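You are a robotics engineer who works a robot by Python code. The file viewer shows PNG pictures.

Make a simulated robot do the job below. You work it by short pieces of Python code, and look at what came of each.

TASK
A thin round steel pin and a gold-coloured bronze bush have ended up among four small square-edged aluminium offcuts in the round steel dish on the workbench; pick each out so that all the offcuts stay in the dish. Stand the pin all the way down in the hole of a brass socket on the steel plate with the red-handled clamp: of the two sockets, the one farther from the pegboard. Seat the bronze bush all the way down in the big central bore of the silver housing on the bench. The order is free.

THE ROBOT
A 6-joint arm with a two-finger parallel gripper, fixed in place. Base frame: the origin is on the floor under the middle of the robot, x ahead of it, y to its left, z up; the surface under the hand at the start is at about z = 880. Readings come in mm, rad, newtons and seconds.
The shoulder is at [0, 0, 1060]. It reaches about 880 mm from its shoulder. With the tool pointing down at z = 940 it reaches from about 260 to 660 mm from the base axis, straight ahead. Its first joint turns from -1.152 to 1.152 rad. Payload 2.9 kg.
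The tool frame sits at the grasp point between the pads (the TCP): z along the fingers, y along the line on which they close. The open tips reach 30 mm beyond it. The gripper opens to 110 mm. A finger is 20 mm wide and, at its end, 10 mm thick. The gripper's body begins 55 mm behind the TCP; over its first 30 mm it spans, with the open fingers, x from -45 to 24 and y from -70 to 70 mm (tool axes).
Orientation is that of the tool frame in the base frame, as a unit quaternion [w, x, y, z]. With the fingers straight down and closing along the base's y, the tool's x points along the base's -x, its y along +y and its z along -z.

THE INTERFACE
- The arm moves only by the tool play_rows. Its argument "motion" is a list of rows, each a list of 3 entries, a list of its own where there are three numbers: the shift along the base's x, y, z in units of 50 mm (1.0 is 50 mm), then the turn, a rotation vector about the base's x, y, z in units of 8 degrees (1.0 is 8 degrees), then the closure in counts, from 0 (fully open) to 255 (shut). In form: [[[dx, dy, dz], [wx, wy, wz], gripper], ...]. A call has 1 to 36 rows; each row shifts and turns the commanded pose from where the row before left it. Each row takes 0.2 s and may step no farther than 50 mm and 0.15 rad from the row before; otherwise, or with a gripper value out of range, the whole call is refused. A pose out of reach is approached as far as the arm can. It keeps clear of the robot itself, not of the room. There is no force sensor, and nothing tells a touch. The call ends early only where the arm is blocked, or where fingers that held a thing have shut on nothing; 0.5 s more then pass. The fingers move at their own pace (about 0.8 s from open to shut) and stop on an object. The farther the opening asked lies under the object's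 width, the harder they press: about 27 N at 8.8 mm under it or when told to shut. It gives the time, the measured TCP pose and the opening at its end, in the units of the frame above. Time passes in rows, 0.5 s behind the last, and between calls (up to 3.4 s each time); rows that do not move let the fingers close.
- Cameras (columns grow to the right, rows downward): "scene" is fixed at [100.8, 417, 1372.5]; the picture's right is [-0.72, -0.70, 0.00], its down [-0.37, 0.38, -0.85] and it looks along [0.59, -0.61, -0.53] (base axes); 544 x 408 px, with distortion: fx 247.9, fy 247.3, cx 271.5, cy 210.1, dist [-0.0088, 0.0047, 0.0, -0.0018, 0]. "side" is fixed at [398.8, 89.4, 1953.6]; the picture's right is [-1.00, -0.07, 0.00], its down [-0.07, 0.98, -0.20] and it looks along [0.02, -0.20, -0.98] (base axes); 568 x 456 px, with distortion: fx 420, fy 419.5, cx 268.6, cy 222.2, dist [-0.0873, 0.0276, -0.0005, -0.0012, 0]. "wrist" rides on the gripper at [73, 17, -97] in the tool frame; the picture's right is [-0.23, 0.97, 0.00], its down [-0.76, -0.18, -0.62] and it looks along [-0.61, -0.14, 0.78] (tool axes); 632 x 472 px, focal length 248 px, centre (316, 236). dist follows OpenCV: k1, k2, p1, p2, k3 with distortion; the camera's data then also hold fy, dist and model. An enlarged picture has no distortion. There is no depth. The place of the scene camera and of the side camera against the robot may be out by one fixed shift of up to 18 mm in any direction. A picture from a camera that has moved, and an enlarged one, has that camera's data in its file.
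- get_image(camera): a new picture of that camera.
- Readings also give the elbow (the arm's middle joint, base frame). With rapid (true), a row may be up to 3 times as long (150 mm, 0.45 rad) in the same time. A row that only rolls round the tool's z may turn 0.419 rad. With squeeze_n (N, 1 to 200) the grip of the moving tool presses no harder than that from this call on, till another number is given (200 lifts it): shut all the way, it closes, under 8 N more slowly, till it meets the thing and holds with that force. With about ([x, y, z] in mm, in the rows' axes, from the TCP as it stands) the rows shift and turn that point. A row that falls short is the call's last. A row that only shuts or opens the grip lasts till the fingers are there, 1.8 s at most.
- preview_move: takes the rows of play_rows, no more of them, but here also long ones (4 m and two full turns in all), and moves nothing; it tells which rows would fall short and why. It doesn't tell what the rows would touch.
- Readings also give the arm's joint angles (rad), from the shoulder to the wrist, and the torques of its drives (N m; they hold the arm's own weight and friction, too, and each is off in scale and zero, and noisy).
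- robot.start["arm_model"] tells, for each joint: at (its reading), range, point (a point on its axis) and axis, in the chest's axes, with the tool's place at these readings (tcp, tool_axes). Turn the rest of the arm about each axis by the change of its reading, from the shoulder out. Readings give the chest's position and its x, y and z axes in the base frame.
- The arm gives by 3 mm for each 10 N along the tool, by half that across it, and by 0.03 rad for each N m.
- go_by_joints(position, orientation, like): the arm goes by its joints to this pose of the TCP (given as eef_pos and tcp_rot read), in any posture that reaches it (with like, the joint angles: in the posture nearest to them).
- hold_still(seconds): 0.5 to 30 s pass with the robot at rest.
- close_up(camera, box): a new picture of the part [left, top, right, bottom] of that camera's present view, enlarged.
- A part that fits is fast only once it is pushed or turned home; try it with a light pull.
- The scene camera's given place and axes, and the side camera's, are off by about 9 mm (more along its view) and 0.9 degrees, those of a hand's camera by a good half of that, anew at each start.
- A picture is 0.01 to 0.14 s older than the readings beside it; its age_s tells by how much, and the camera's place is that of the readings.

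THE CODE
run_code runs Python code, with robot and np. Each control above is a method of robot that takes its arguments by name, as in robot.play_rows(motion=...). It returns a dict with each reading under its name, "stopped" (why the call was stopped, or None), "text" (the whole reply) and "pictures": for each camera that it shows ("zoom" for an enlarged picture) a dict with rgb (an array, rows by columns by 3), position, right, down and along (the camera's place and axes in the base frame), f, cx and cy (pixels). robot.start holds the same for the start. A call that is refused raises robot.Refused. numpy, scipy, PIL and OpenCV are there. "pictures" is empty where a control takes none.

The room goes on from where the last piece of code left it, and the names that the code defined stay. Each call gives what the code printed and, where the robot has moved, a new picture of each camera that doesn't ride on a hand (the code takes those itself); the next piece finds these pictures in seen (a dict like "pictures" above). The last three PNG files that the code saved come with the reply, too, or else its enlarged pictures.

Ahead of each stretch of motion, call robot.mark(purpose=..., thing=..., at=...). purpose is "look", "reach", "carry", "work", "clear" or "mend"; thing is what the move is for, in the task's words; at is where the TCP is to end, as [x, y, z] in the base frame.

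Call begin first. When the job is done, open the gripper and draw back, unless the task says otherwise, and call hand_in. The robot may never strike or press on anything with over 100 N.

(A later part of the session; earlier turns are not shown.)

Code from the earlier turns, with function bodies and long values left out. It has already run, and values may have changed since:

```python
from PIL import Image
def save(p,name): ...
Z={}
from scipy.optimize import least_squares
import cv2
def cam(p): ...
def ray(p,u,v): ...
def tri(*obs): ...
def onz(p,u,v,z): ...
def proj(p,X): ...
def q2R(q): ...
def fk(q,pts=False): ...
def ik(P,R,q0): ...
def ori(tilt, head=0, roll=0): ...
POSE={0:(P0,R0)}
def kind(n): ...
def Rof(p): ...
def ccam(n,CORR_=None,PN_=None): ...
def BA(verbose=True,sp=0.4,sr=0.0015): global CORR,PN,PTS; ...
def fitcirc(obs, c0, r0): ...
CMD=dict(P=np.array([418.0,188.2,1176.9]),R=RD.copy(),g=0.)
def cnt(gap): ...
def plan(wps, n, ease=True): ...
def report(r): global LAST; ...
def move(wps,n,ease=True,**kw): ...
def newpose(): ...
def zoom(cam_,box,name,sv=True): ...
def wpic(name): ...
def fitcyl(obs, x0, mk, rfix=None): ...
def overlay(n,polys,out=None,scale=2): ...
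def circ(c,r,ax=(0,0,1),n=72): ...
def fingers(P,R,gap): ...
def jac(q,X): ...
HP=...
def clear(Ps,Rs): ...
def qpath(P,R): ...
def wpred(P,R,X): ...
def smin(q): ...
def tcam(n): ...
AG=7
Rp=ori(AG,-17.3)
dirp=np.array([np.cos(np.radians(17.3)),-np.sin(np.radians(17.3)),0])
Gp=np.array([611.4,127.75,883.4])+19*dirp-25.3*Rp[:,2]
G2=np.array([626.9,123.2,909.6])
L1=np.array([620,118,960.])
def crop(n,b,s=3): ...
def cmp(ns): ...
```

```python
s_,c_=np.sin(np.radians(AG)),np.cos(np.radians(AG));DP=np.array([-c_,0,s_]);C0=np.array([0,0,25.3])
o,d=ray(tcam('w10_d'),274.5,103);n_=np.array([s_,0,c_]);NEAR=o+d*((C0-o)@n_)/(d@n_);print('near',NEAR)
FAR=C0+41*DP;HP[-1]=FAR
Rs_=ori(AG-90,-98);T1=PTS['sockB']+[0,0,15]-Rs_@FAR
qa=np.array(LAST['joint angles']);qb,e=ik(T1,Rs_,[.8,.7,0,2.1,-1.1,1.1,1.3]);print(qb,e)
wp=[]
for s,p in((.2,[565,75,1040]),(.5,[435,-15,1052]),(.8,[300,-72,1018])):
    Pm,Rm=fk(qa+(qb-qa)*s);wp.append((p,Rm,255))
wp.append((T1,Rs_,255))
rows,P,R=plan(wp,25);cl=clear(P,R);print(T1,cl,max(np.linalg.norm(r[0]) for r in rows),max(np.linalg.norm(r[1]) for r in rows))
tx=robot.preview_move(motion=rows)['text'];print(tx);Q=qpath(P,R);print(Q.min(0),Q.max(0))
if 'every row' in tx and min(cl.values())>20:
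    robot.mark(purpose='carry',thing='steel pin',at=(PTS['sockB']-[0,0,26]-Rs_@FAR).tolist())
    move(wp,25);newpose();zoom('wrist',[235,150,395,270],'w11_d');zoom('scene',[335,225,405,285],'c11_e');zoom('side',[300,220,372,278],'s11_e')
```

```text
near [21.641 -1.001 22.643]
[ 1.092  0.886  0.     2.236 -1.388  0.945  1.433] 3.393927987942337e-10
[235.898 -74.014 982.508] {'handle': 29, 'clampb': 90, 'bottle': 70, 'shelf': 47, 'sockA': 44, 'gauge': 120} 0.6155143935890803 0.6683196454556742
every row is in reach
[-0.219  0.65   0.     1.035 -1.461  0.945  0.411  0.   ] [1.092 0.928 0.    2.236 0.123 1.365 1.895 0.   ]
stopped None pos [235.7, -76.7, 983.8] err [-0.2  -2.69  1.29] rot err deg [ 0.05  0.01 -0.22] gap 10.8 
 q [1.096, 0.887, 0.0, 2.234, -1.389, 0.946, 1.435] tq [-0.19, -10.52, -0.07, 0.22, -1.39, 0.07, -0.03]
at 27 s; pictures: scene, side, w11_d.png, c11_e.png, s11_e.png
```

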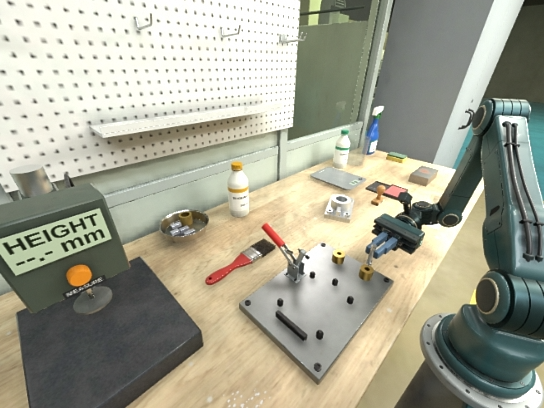

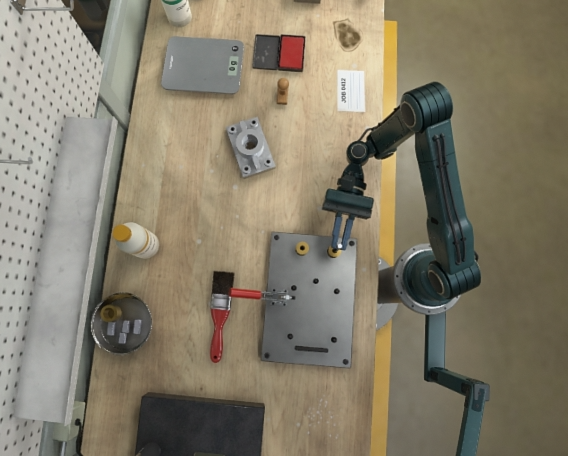

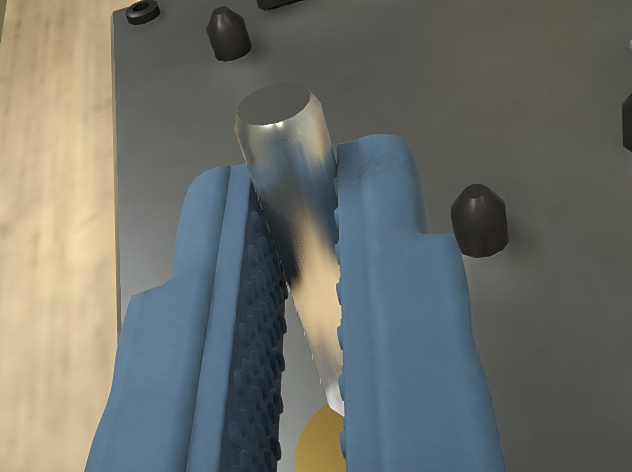

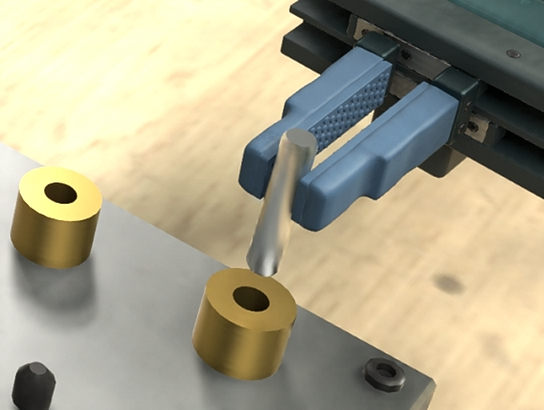

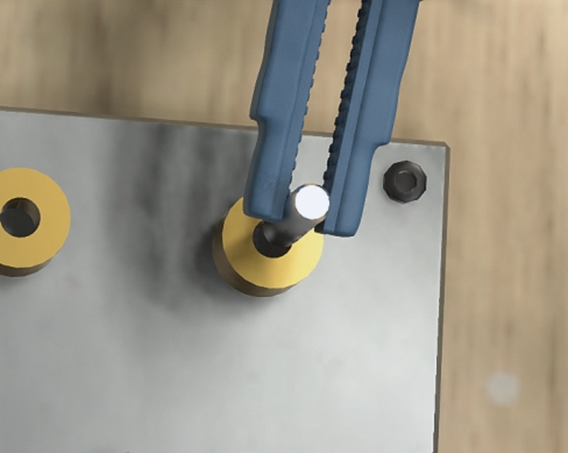

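```python
zoom('wrist',[265,225,371,304],'w11_e');zoom('scene',[338,238,398,283],'c11_f');zoom('side',[316,232,358,266],'s11_f')
for n in('w11_e','c11_f','s11_f'): overlay(n,[],n+'.png')
```

```text
at 27 s; pictures: w11_e.png, c11_f.png, s11_f.png
```

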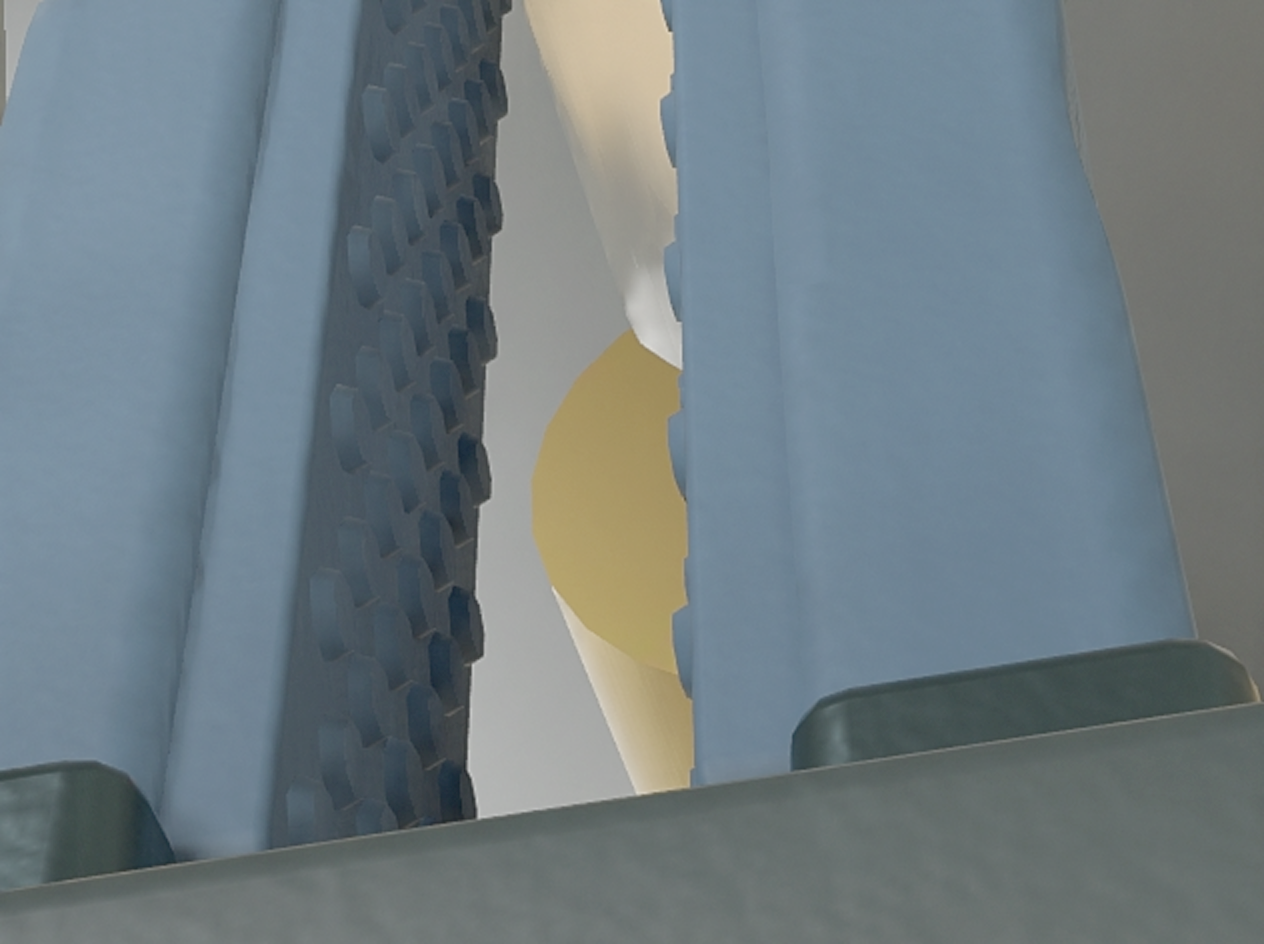

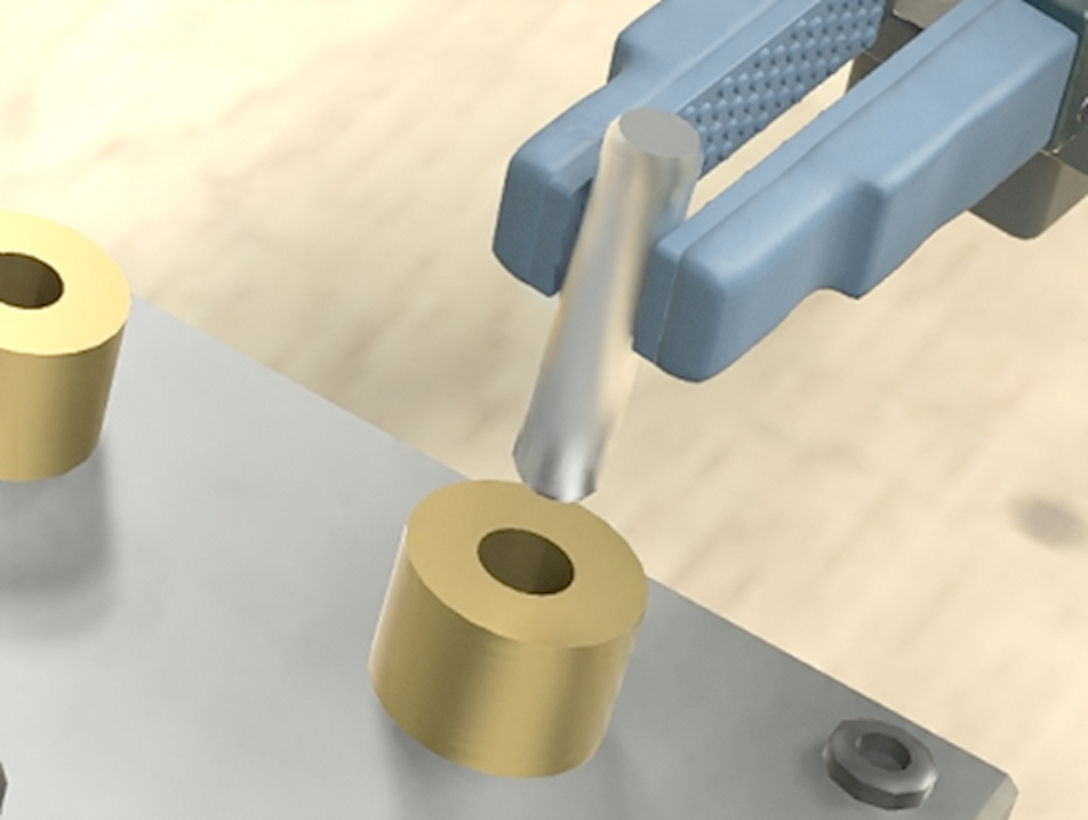

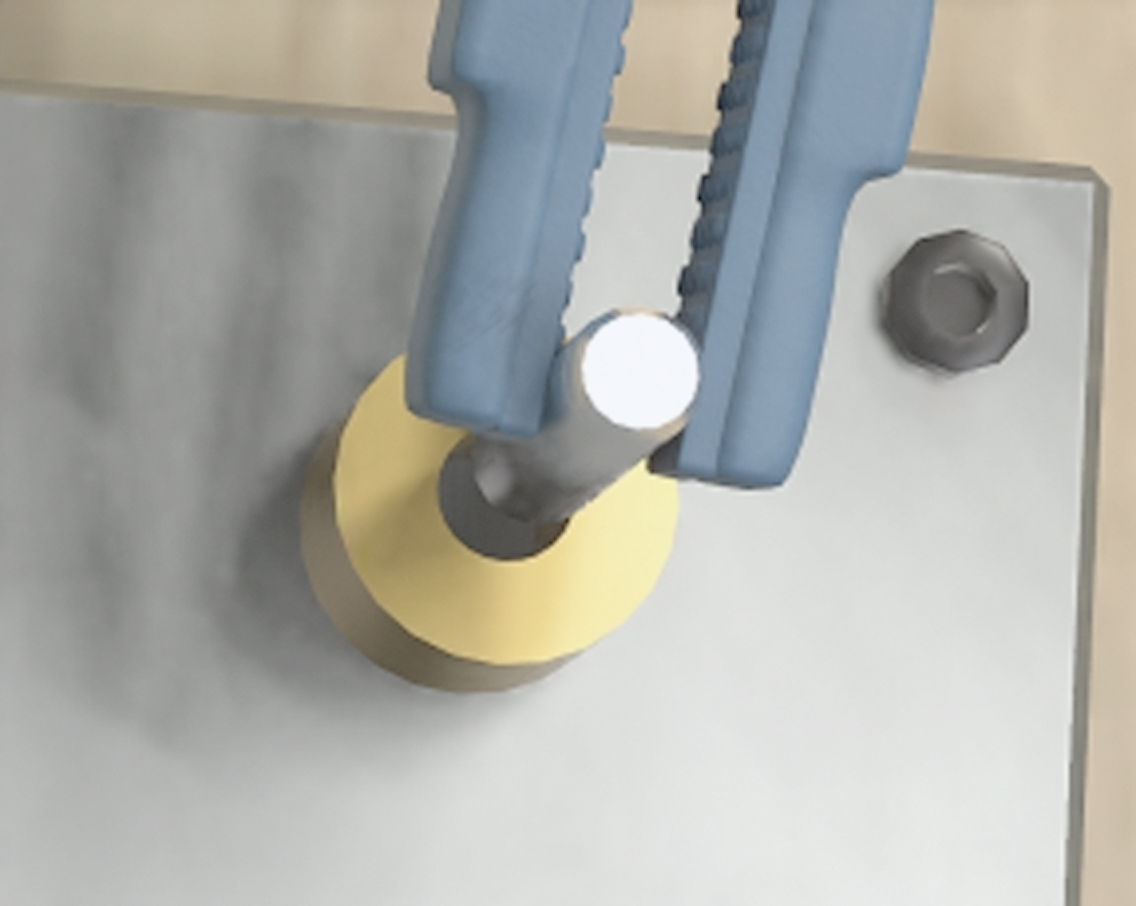

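```python
h=lambda u,v:(u/2-.25,v/2-.25)
H=tri((ccam('c11_f'),*h(526,561.5)),(ccam('s11_f'),*h(507.5,493.5)));T=tri((ccam('c11_f'),*h(658.5,133.5)),(ccam('s11_f'),*h(640.5,370.5)));print(H,T,T[0]-H[0])
print(tri((ccam('c11_f'),*h(658.5,133.5)),(ccam('s11_f'),*h(640.5,370.5)),(ccam('w11_d'),274.5,103.5)))
P,R=POSE[11];print(P+R@(C0-19*DP),P+R@FAR)
print('bottom side',onz(ccam('s11_f'),*h(537,460),T[0][2]-57.5))
print(fitcyl([('c11_f',[h(515,448),h(560,297),h(602,155),h(703,165),h(633,360)]),('s11_f',[h(600,493),h(645,461),h(570,345)]),('w11_e',[h(526,10),h(626,310)]),('w11_d',[(236,131),(246,163),(323,112),(331,147)])],[239,-52,0,0,5.8],lambda x:(np.array([x[0],x[1],945]),np.array([x[2],x[3],1]),x[4])))
print('socket in wrist',fitcirc([('w11_e',[h(634,331),h(578,380),h(533,490),h(552,586),h(610,645),h(675,673)]),('s11_f',[h(335,490),h(678,500),h(510,664)])],H[0],16))
t=T[0];pol=[(circ(t,5.1),(255,0,0)),(circ(t-[0,0,60],5.1),(255,0,0)),(circ(t-[0,0,57.5],5.9),(255,0,0)),(circ(H[0],6.4),(0,255,0)),(circ(H[0],16.2),(0,255,0)),(circ(H[0]-[0,0,26],16.2),(0,255,0))]
for n in('w11_e','c11_f','s11_f'): overlay(n,pol)
```

```text
(array([239.4, -49.1, 923.3]), [0.1, 0.1]) (array([239.3, -50.1, 998.9]), [0.1, 0.1]) [-0.1 -1.  75.6]
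(array([239.6, -49.7, 999.7]), [0.7, 0.3, 0.7])
[239.292 -51.859 999.736] [239.28  -51.812 939.736]
bottom side [239.559 -49.834 941.4  ]
(array([239.331, -49.209,   0.007,  -0.026,   5.665]), np.float64(0.4366109385210166))
socket in wrist (array([239.821, -48.792, 924.589,  15.789]), np.float64(0.5447011118328593))
at 27 s; pictures: w11_e_o.png, c11_f_o.png, s11_f_o.png
```

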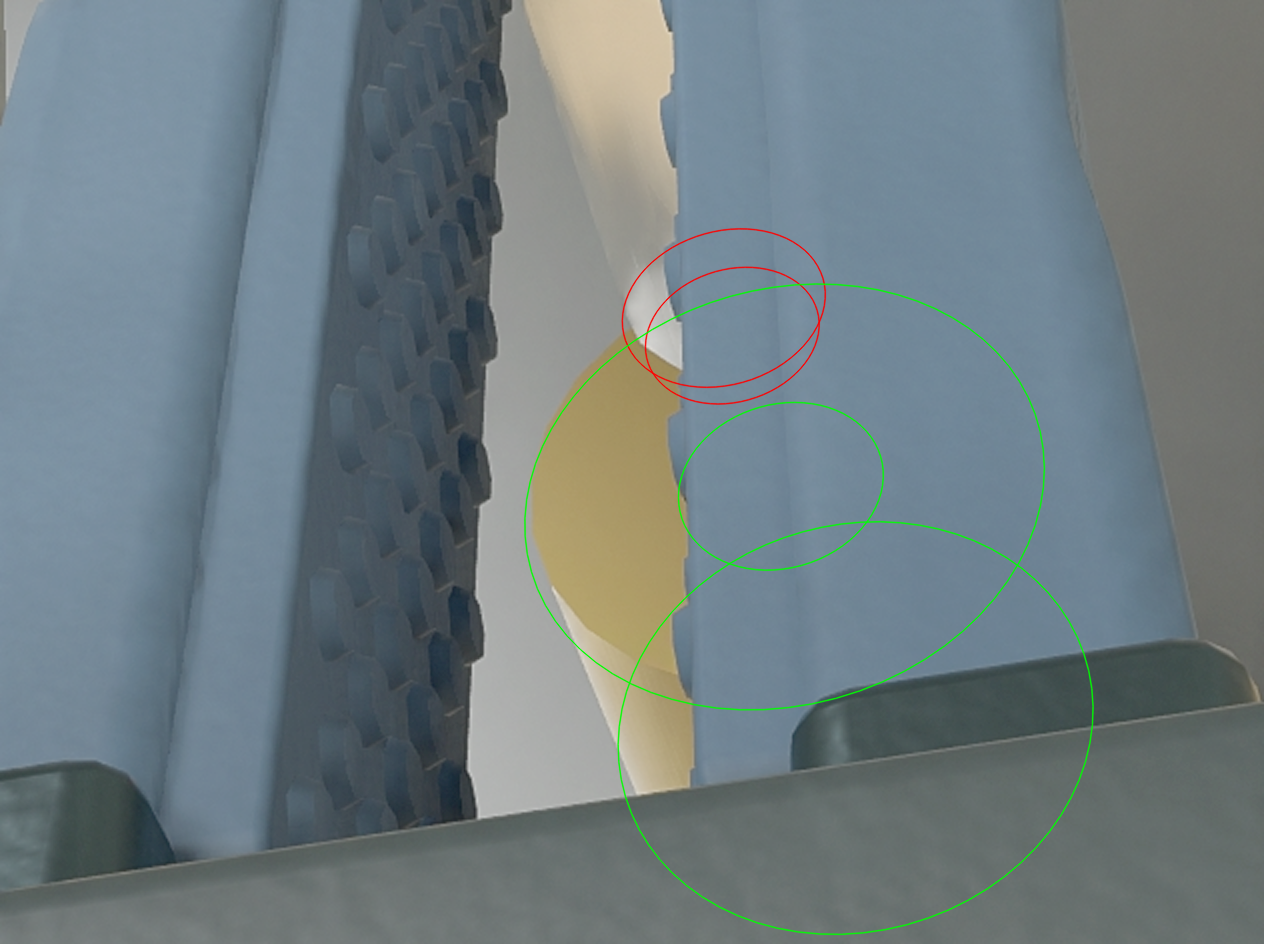

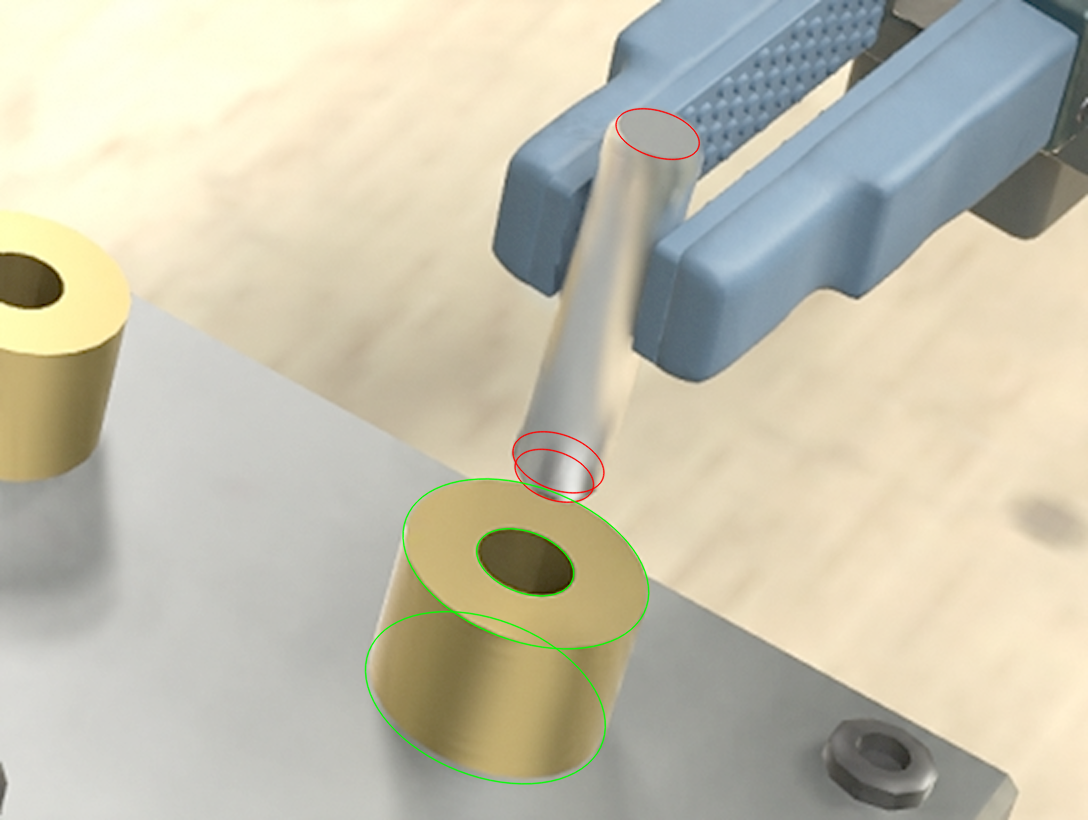

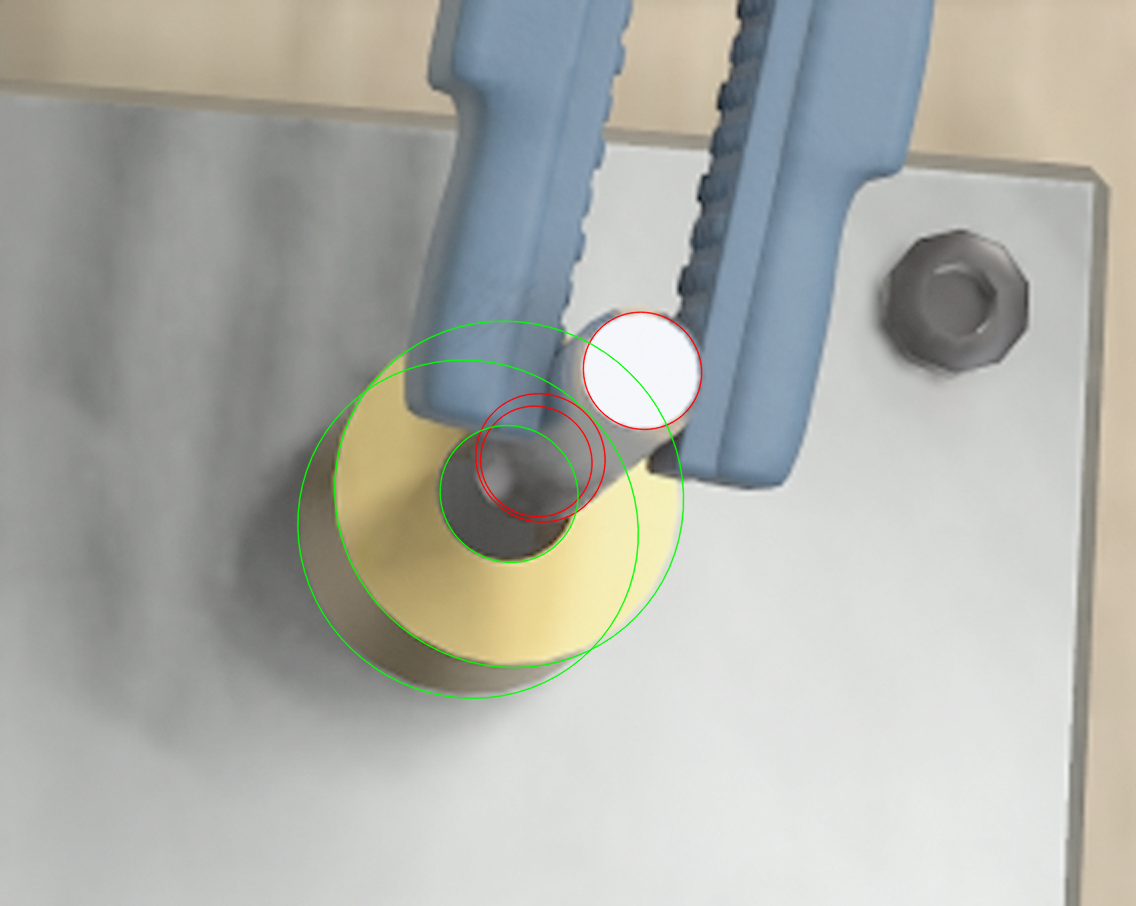

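```python
robot.mark(purpose='carry',thing='steel pin',at=(CMD['P']+[0,0.5,-42]).tolist())
move([(CMD['P']+[0,0.5,-13],Rs_,255)],3);newpose();zoom('scene',[338,238,398,283],'c12_f',False);zoom('side',[316,232,358,266],'s12_f',False)
def track(a,b,uv,r=26):
    A=Z[a]['rgb'].astype(np.float32);B=Z[b]['rgb'].astype(np.float32);u,v=int(round(uv[0])),int(round(uv[1]))
    m=cv2.matchTemplate(B,A[v-r:v+r+1,u-r:u+r+1],cv2.TM_CCOEFF_NORMED);j,i=np.unravel_index(m.argmax(),m.shape)
    sub=lambda l,c,rr:0.5*(l-rr)/(l-2*c+rr)
    return i+r+sub(*m[j,i-1:i+2])+uv[0]-u,j+r+sub(*m[j-1:j+2,i])+uv[1]-v
def pintop(k):
    a=track('c11_f',f'c{k}_f',h(658.5,133.5));b=track('s11_f',f's{k}_f',h(640.5,370.5),36)
    t=tri((ccam(f'c{k}_f'),*a),(ccam(f's{k}_f'),*b));print('pin top - hole',t[0]-H[0],t[1]);t=t[0]
    pol=[(circ(t,5.1),(255,0,0)),(circ(H[0],6.4),(0,255,0))]
    for n in(f'c{k}_f',f's{k}_f'): overlay(n,pol)
pintop(12)
```

```text
stopped None pos [235.0, -74.2, 970.6] err [-0.9  -0.69  1.09] rot err deg [-0.07  0.03 -0.1 ] gap 10.8 
 q [1.093, 0.918, 0.0, 2.229, -1.354, 0.939, 1.393] tq [-0.07, -10.91, -0.09, -0.01, -1.38, 0.31, -0.01]
pin top - hole [-0.4  0.  63.3] [0.1, 0.1]
at 28 s; pictures: scene, side, c12_f_o.png, s12_f_o.png
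```

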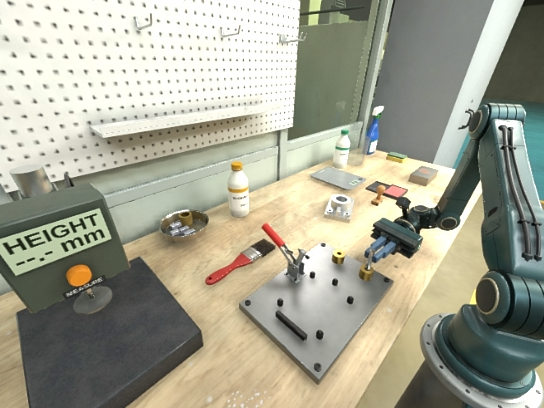

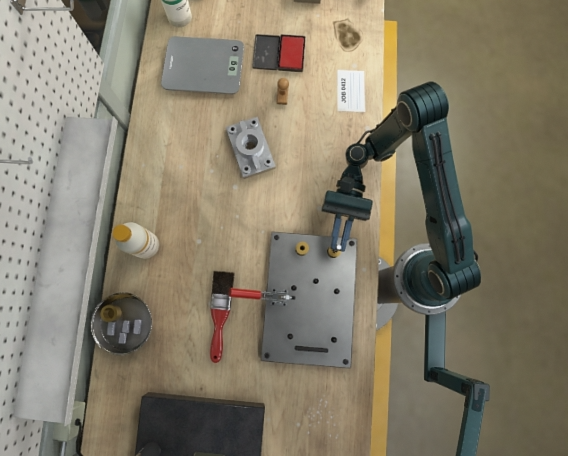

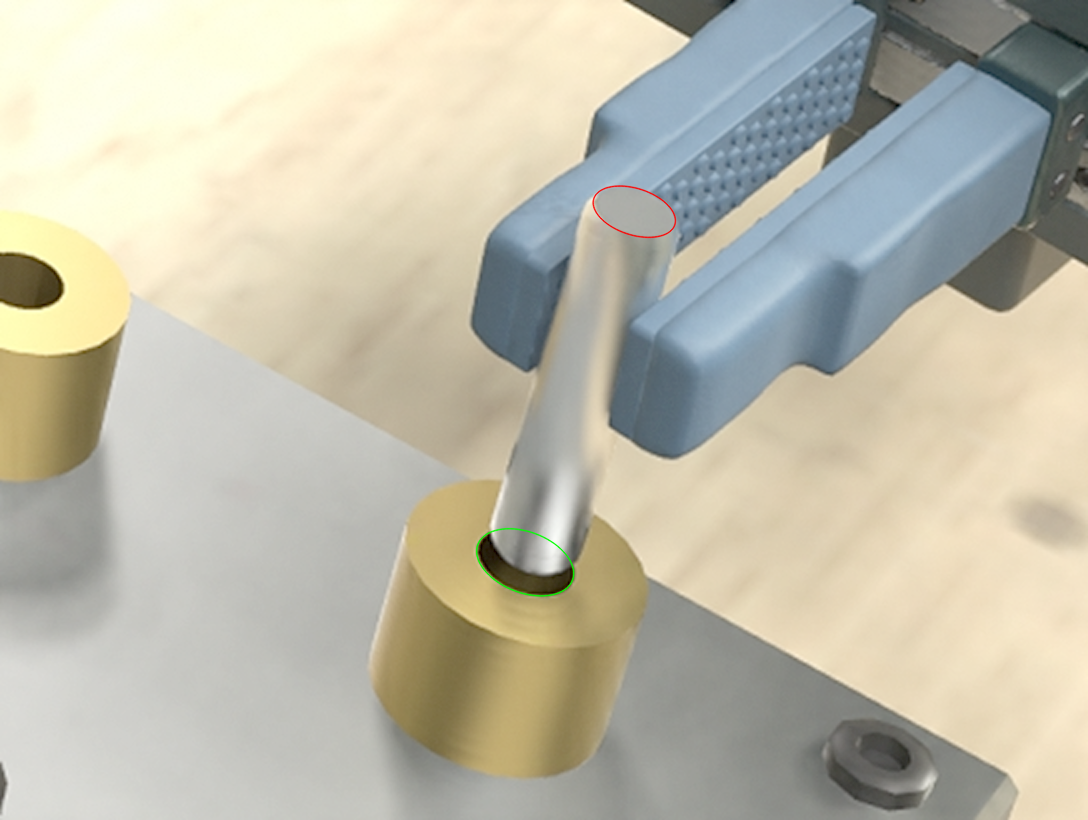

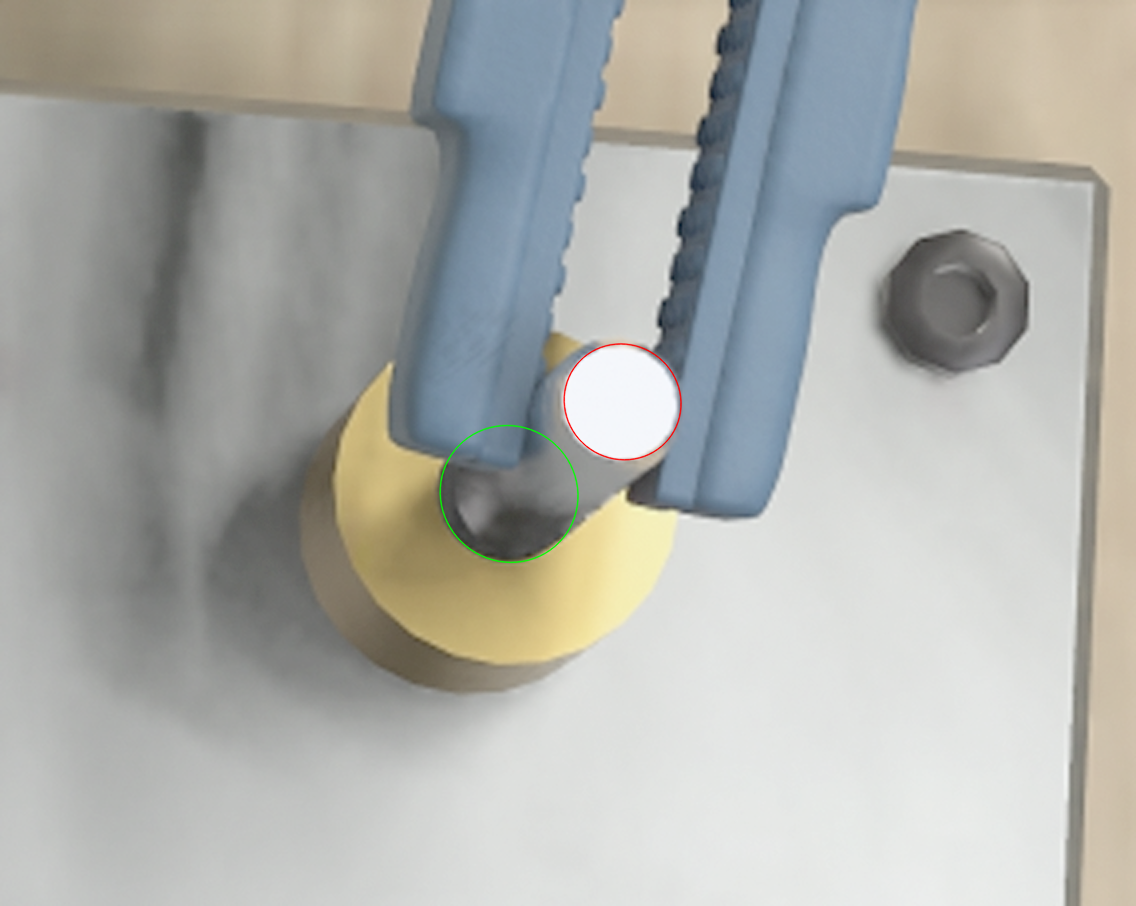

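```python
robot.mark(purpose='carry',thing='steel pin',at=(CMD['P']+[0.2,-0.2,-30]).tolist())
move([(CMD['P']+[0.2,-0.2,-10],Rs_,255)],3);newpose();zoom('scene',[338,238,398,283],'c13_f',False);zoom('side',[316,232,358,266],'s13_f',False);pintop(13)
zoom('wrist',[235,150,395,270],'w13_d',False);print(track('w11_d','w13_d',(274.5,103.5)))
```

```text
stopped None pos [236.4, -74.3, 960.6] err [ 0.3  -0.59  1.09] rot err deg [-0.18  0.03 -0.22] gap 10.8 
 q [1.091, 0.944, 0.0, 2.222, -1.33, 0.932, 1.363] tq [-0.02, -10.87, -0.09, 0.28, -1.37, 0.24, -0.02]
pin top - hole [ 0.1  0.3 53.5] [0.1, 0.1]
(np.float64(274.2421680688858), np.float64(103.4056689068675))
at 29 s; pictures: scene, side, c13_f_o.png, s13_f_o.png
```

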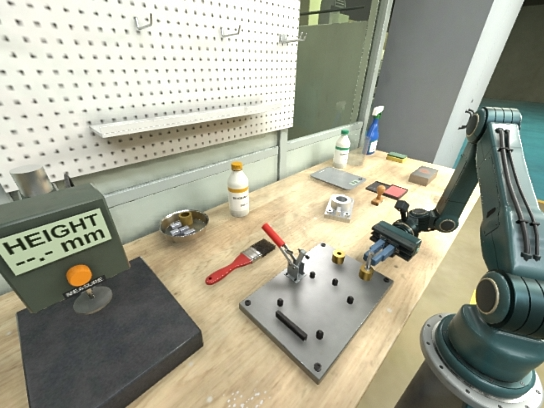

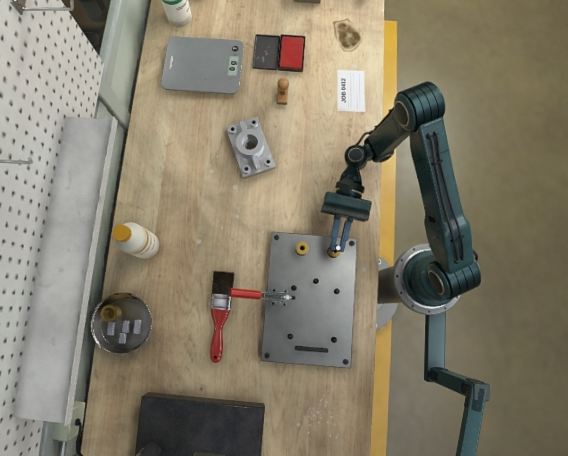

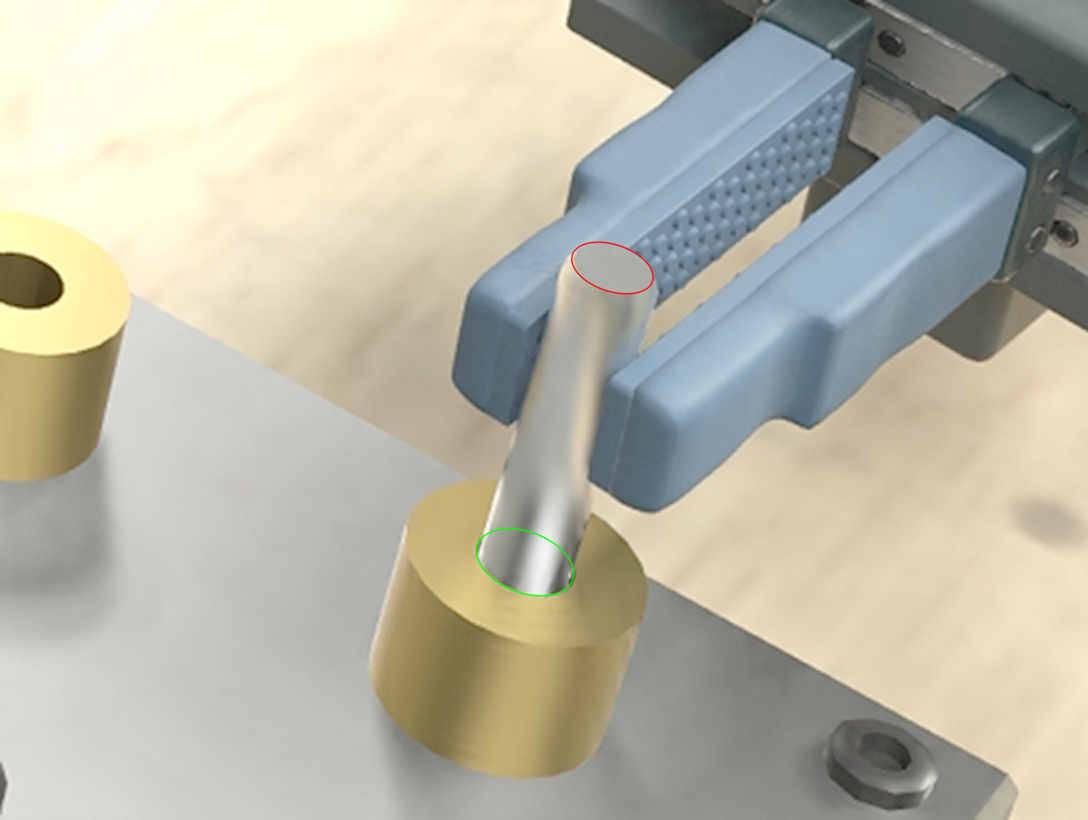

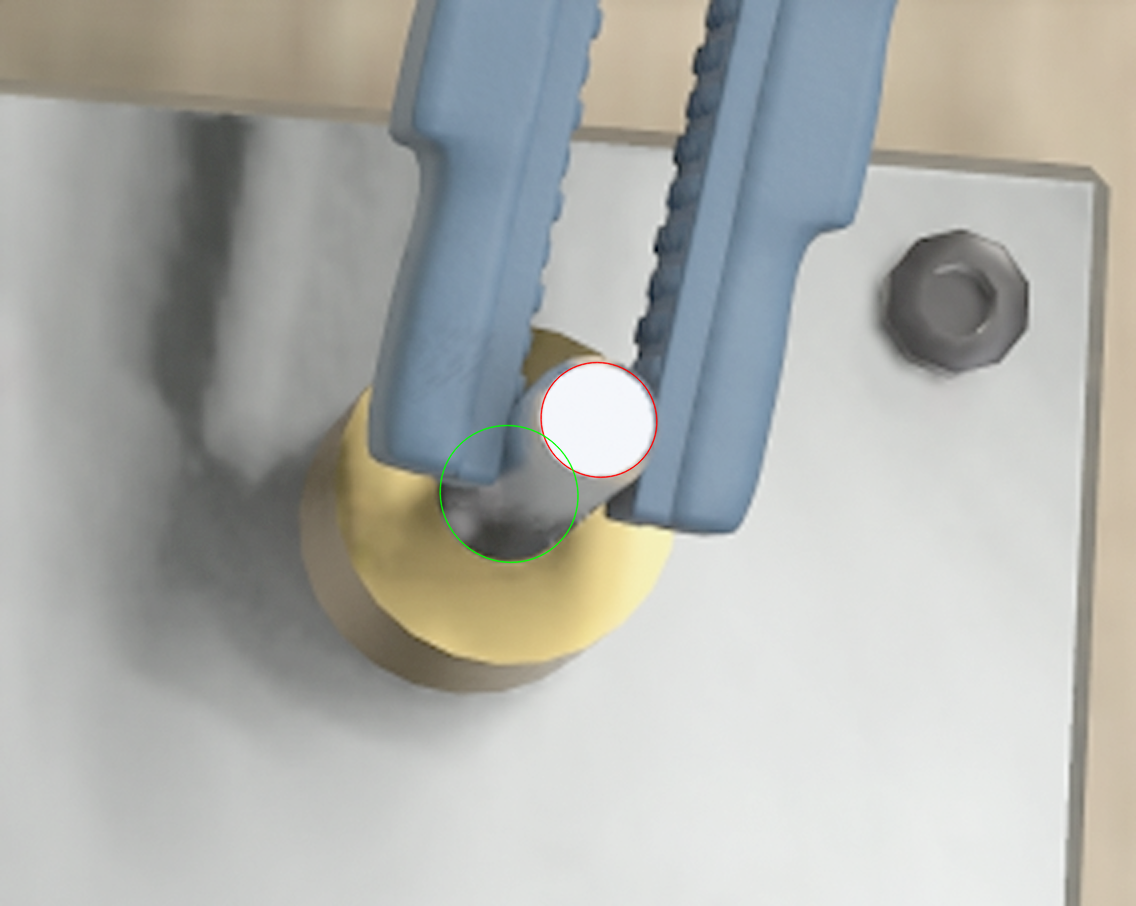

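```python
T2=CMD['P']+[-0.1,-0.2,-22.5]
robot.mark(purpose='work',thing='steel pin',at=T2.tolist())
move([(T2,Rs_,255)],6);newpose();zoom('scene',[338,238,398,283],'c14_f',False);zoom('side',[316,232,358,266],'s14_f',False);pintop(14)
zoom('wrist',[235,150,395,270],'w14_d');print(track('w11_d','w14_d',(274.5,103.5)),PTS['pc2'],PTS['sockB'])
```

```text
stopped None pos [236.9, -74.4, 942.3] err [ 0.9  -0.49  5.29] rot err deg [ 0.53 -0.42 -0.13] gap 10.8 
 q [1.091, 1.0, 0.0, 2.203, -1.3, 0.925, 1.311] tq [-0.28, -8.09, -0.07, -1.7, 1.27, -0.26, -0.01]
pin top - hole [-0.1  0.1 35.5] [0.2, 0.2]
(np.float64(274.33637784421444), np.float64(103.34635688364506)) [179.915 -87.863 896.727] [239.393 -49.147 923.424]
at 30 s; pictures: scene, side, c14_f_o.png, s14_f_o.png, w14_d.png
```

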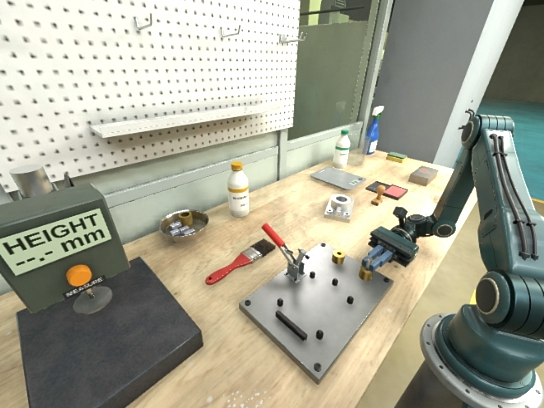

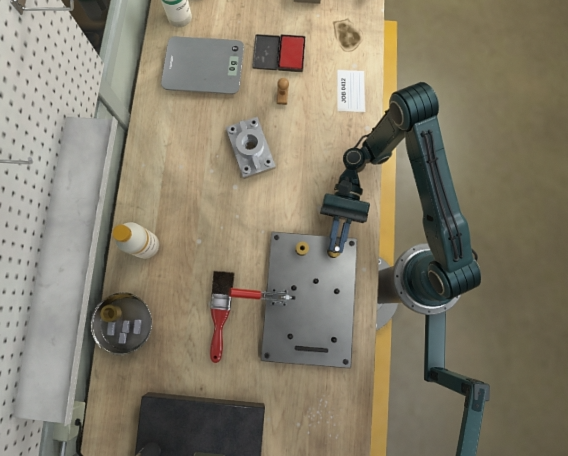

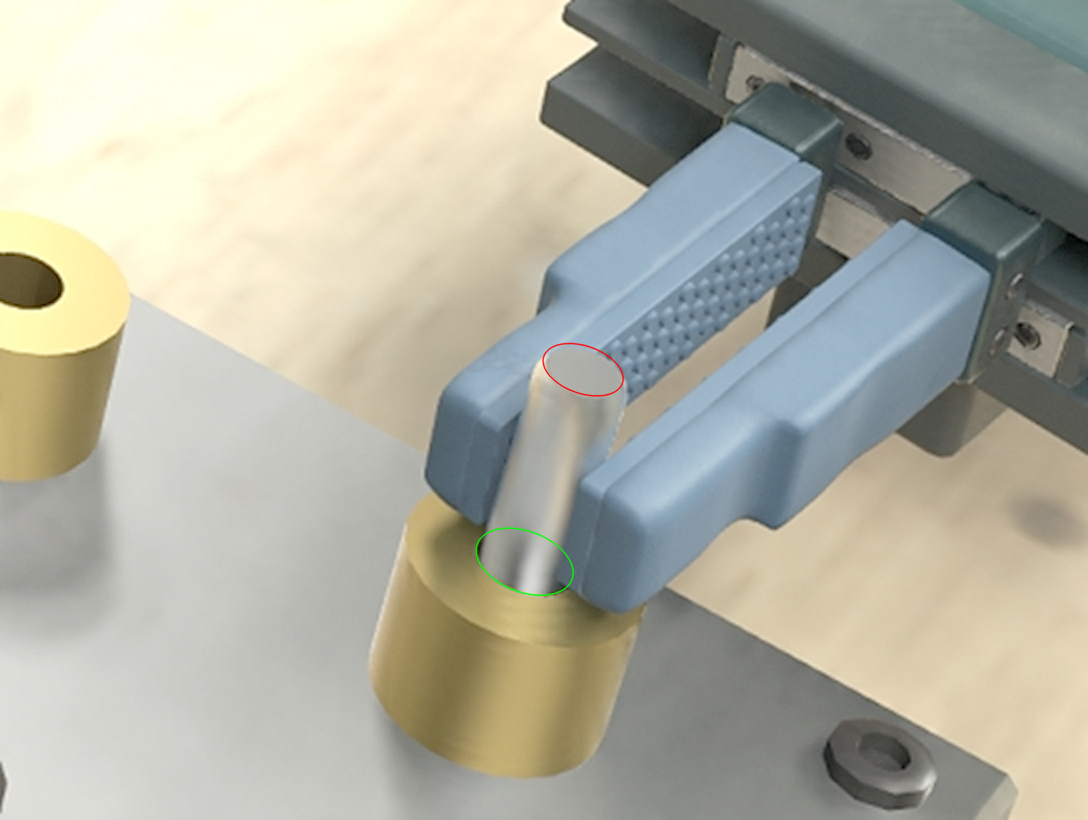

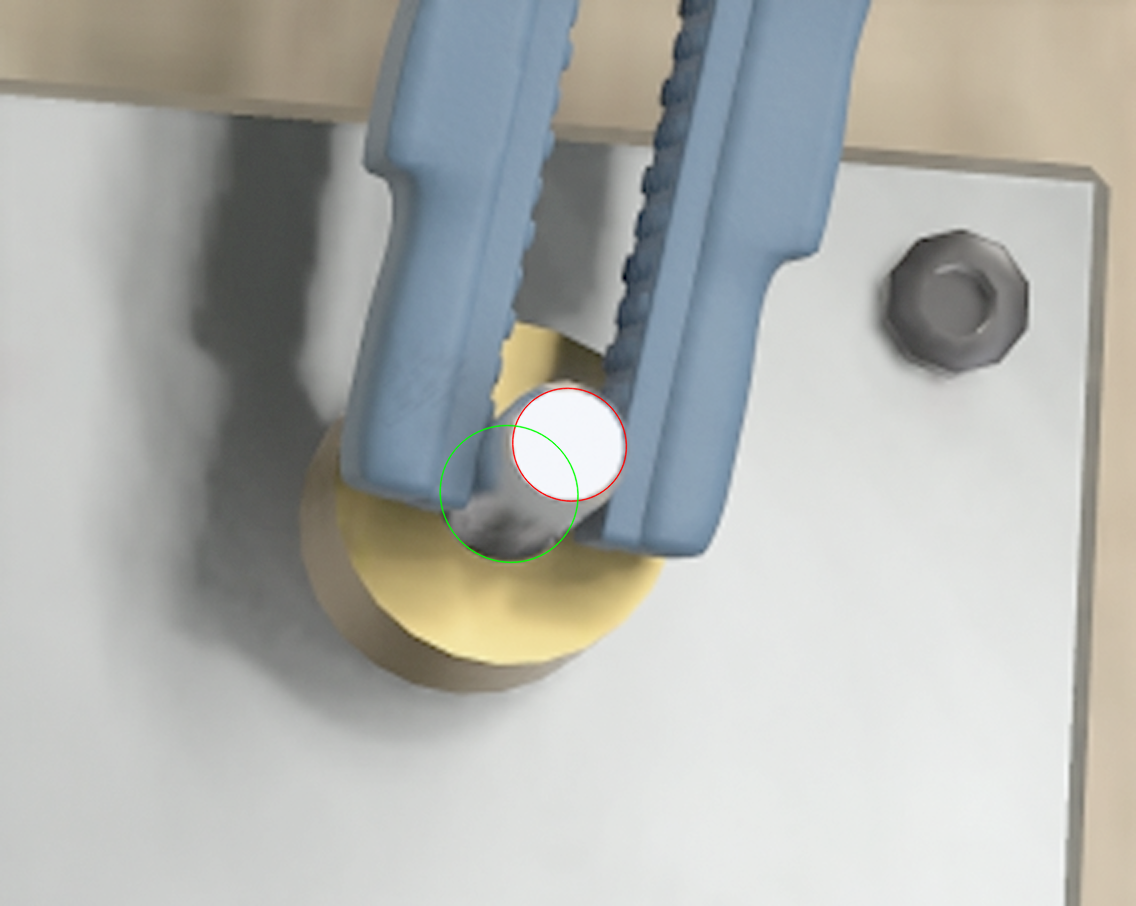

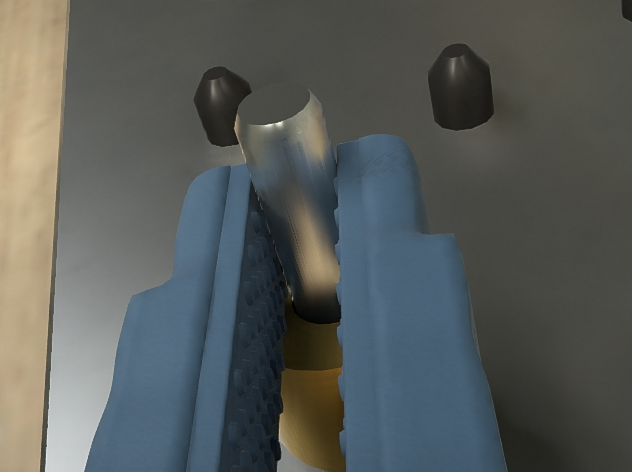

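```python
from scipy.ndimage import map_coordinates,gaussian_filter
def edges(n,c,r,ang=(0,360),w=4,step=6,minmag=3):
    im=gaussian_filter(Z[n]['rgb'].astype(float),(0.7,0.7,0));cm=ccam(n);out=[]
    for t in np.radians(np.arange(ang[0],ang[1],step)):
        f=lambda t:proj(cm,np.array(c)+r*np.array([np.cos(t),np.sin(t),0]))
        p=f(t);tn=f(t+1e-3)-p;tn/=np.linalg.norm(tn);nn=np.array([tn[1],-tn[0]]);s=np.arange(-w,w+.01,.25)
        q=p+s[:,None]*nn
        if q.min()<1 or q[:,0].max()>im.shape[1]-2 or q[:,1].max()>im.shape[0]-2: continue
        pr=np.stack([map_coordinates(im[...,k],q[:,::-1].T,order=3) for k in range(3)],1);g=np.linalg.norm(np.gradient(pr,.25,axis=0),axis=1);i=g.argmax()
        if 0<i<len(s)-1 and g[i]>minmag: out.append(q[i])
    return out
top=fitcirc([(n,edges(n,H[0],16,a)) for n,a in(('c_sock',(130,400)),('s6_s',(0,360)))],H[0],16);print(top)
for n,a in(('c11_f',(40,170)),('c_sock',(40,170)),('w6_d',(-110,0))):
    e=edges(n,top[0][:3]-[0,0,25],top[0][3],a,w=5);cm=ccam(n)
    c0=top[0][:3]
    if n=='w6_d':
        X=np.array([onz(cm,*p,c0[2]) for p in edges(n,c0,16,w=6)]);s=least_squares(lambda x:np.linalg.norm(X[:,:2]-x[:2],axis=1)-x[2],[240,-49,16]).x;print(s);c0=np.r_[s[:2],c0[2]]
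    zs=[least_squares(lambda z:np.linalg.norm(onz(cm,*p,z[0])[:2]-c0[:2])-top[0][3],[898]).x[0] for p in e]
    print(n,'socket height',top[0][2]-np.median(zs))
t=T[0];e=edges('c11_f',t-[0,0,60],5.05,(70,170),w=4);cm=ccam('c11_f')
print('pin length',t[2]-np.median([least_squares(lambda z:np.linalg.norm(onz(cm,*p,z[0])[:2]-t[:2])-5.05,[939]).x[0] for p in e]))
```

```text
(array([239.59 , -49.09 , 923.309,  15.997]), np.float64(0.5615929846587361))
c11_f socket height 25.09474944824717
c_sock socket height 24.999999999758984
[239.226 -48.832  16.052]
w6_d socket height 25.06786177220249
pin length 59.99999999998397
at 30 s; pictures: none, as the robot has not moved
```

```python
T3=CMD['P']+[0,0,-4]
robot.mark(purpose='work',thing='steel pin',at=T3.tolist())
move([(T3,Rs_,255)],2);newpose();zoom('scene',[338,238,398,283],'c15_f',False);zoom('side',[316,232,358,266],'s15_f',False);pintop(15)
zoom('wrist',[235,150,395,270],'w15_d',False);print(track('w11_d','w15_d',(274.5,103.5)))
zoom('side',[85,285,165,360],'s15_d')
```

```text
stopped None pos [236.0, -73.6, 937.0] err [0.   0.31 3.99] rot err deg [ 0.99 -0.45 -0.14] gap 10.9 
 q [1.089, 1.014, 0.0, 2.197, -1.299, 0.923, 1.304] tq [-1.08, -7.64, 0.01, -2.11, 1.71, -0.53, 0.04]
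pin top - hole [-0.4  0.2 34.4] [0.2, 0.2]
(np.float64(267.53070002608), np.float64(81.42550422996283))
at 31 s; pictures: scene, side, c15_f_o.png, s15_f_o.png, s15_d.png
```

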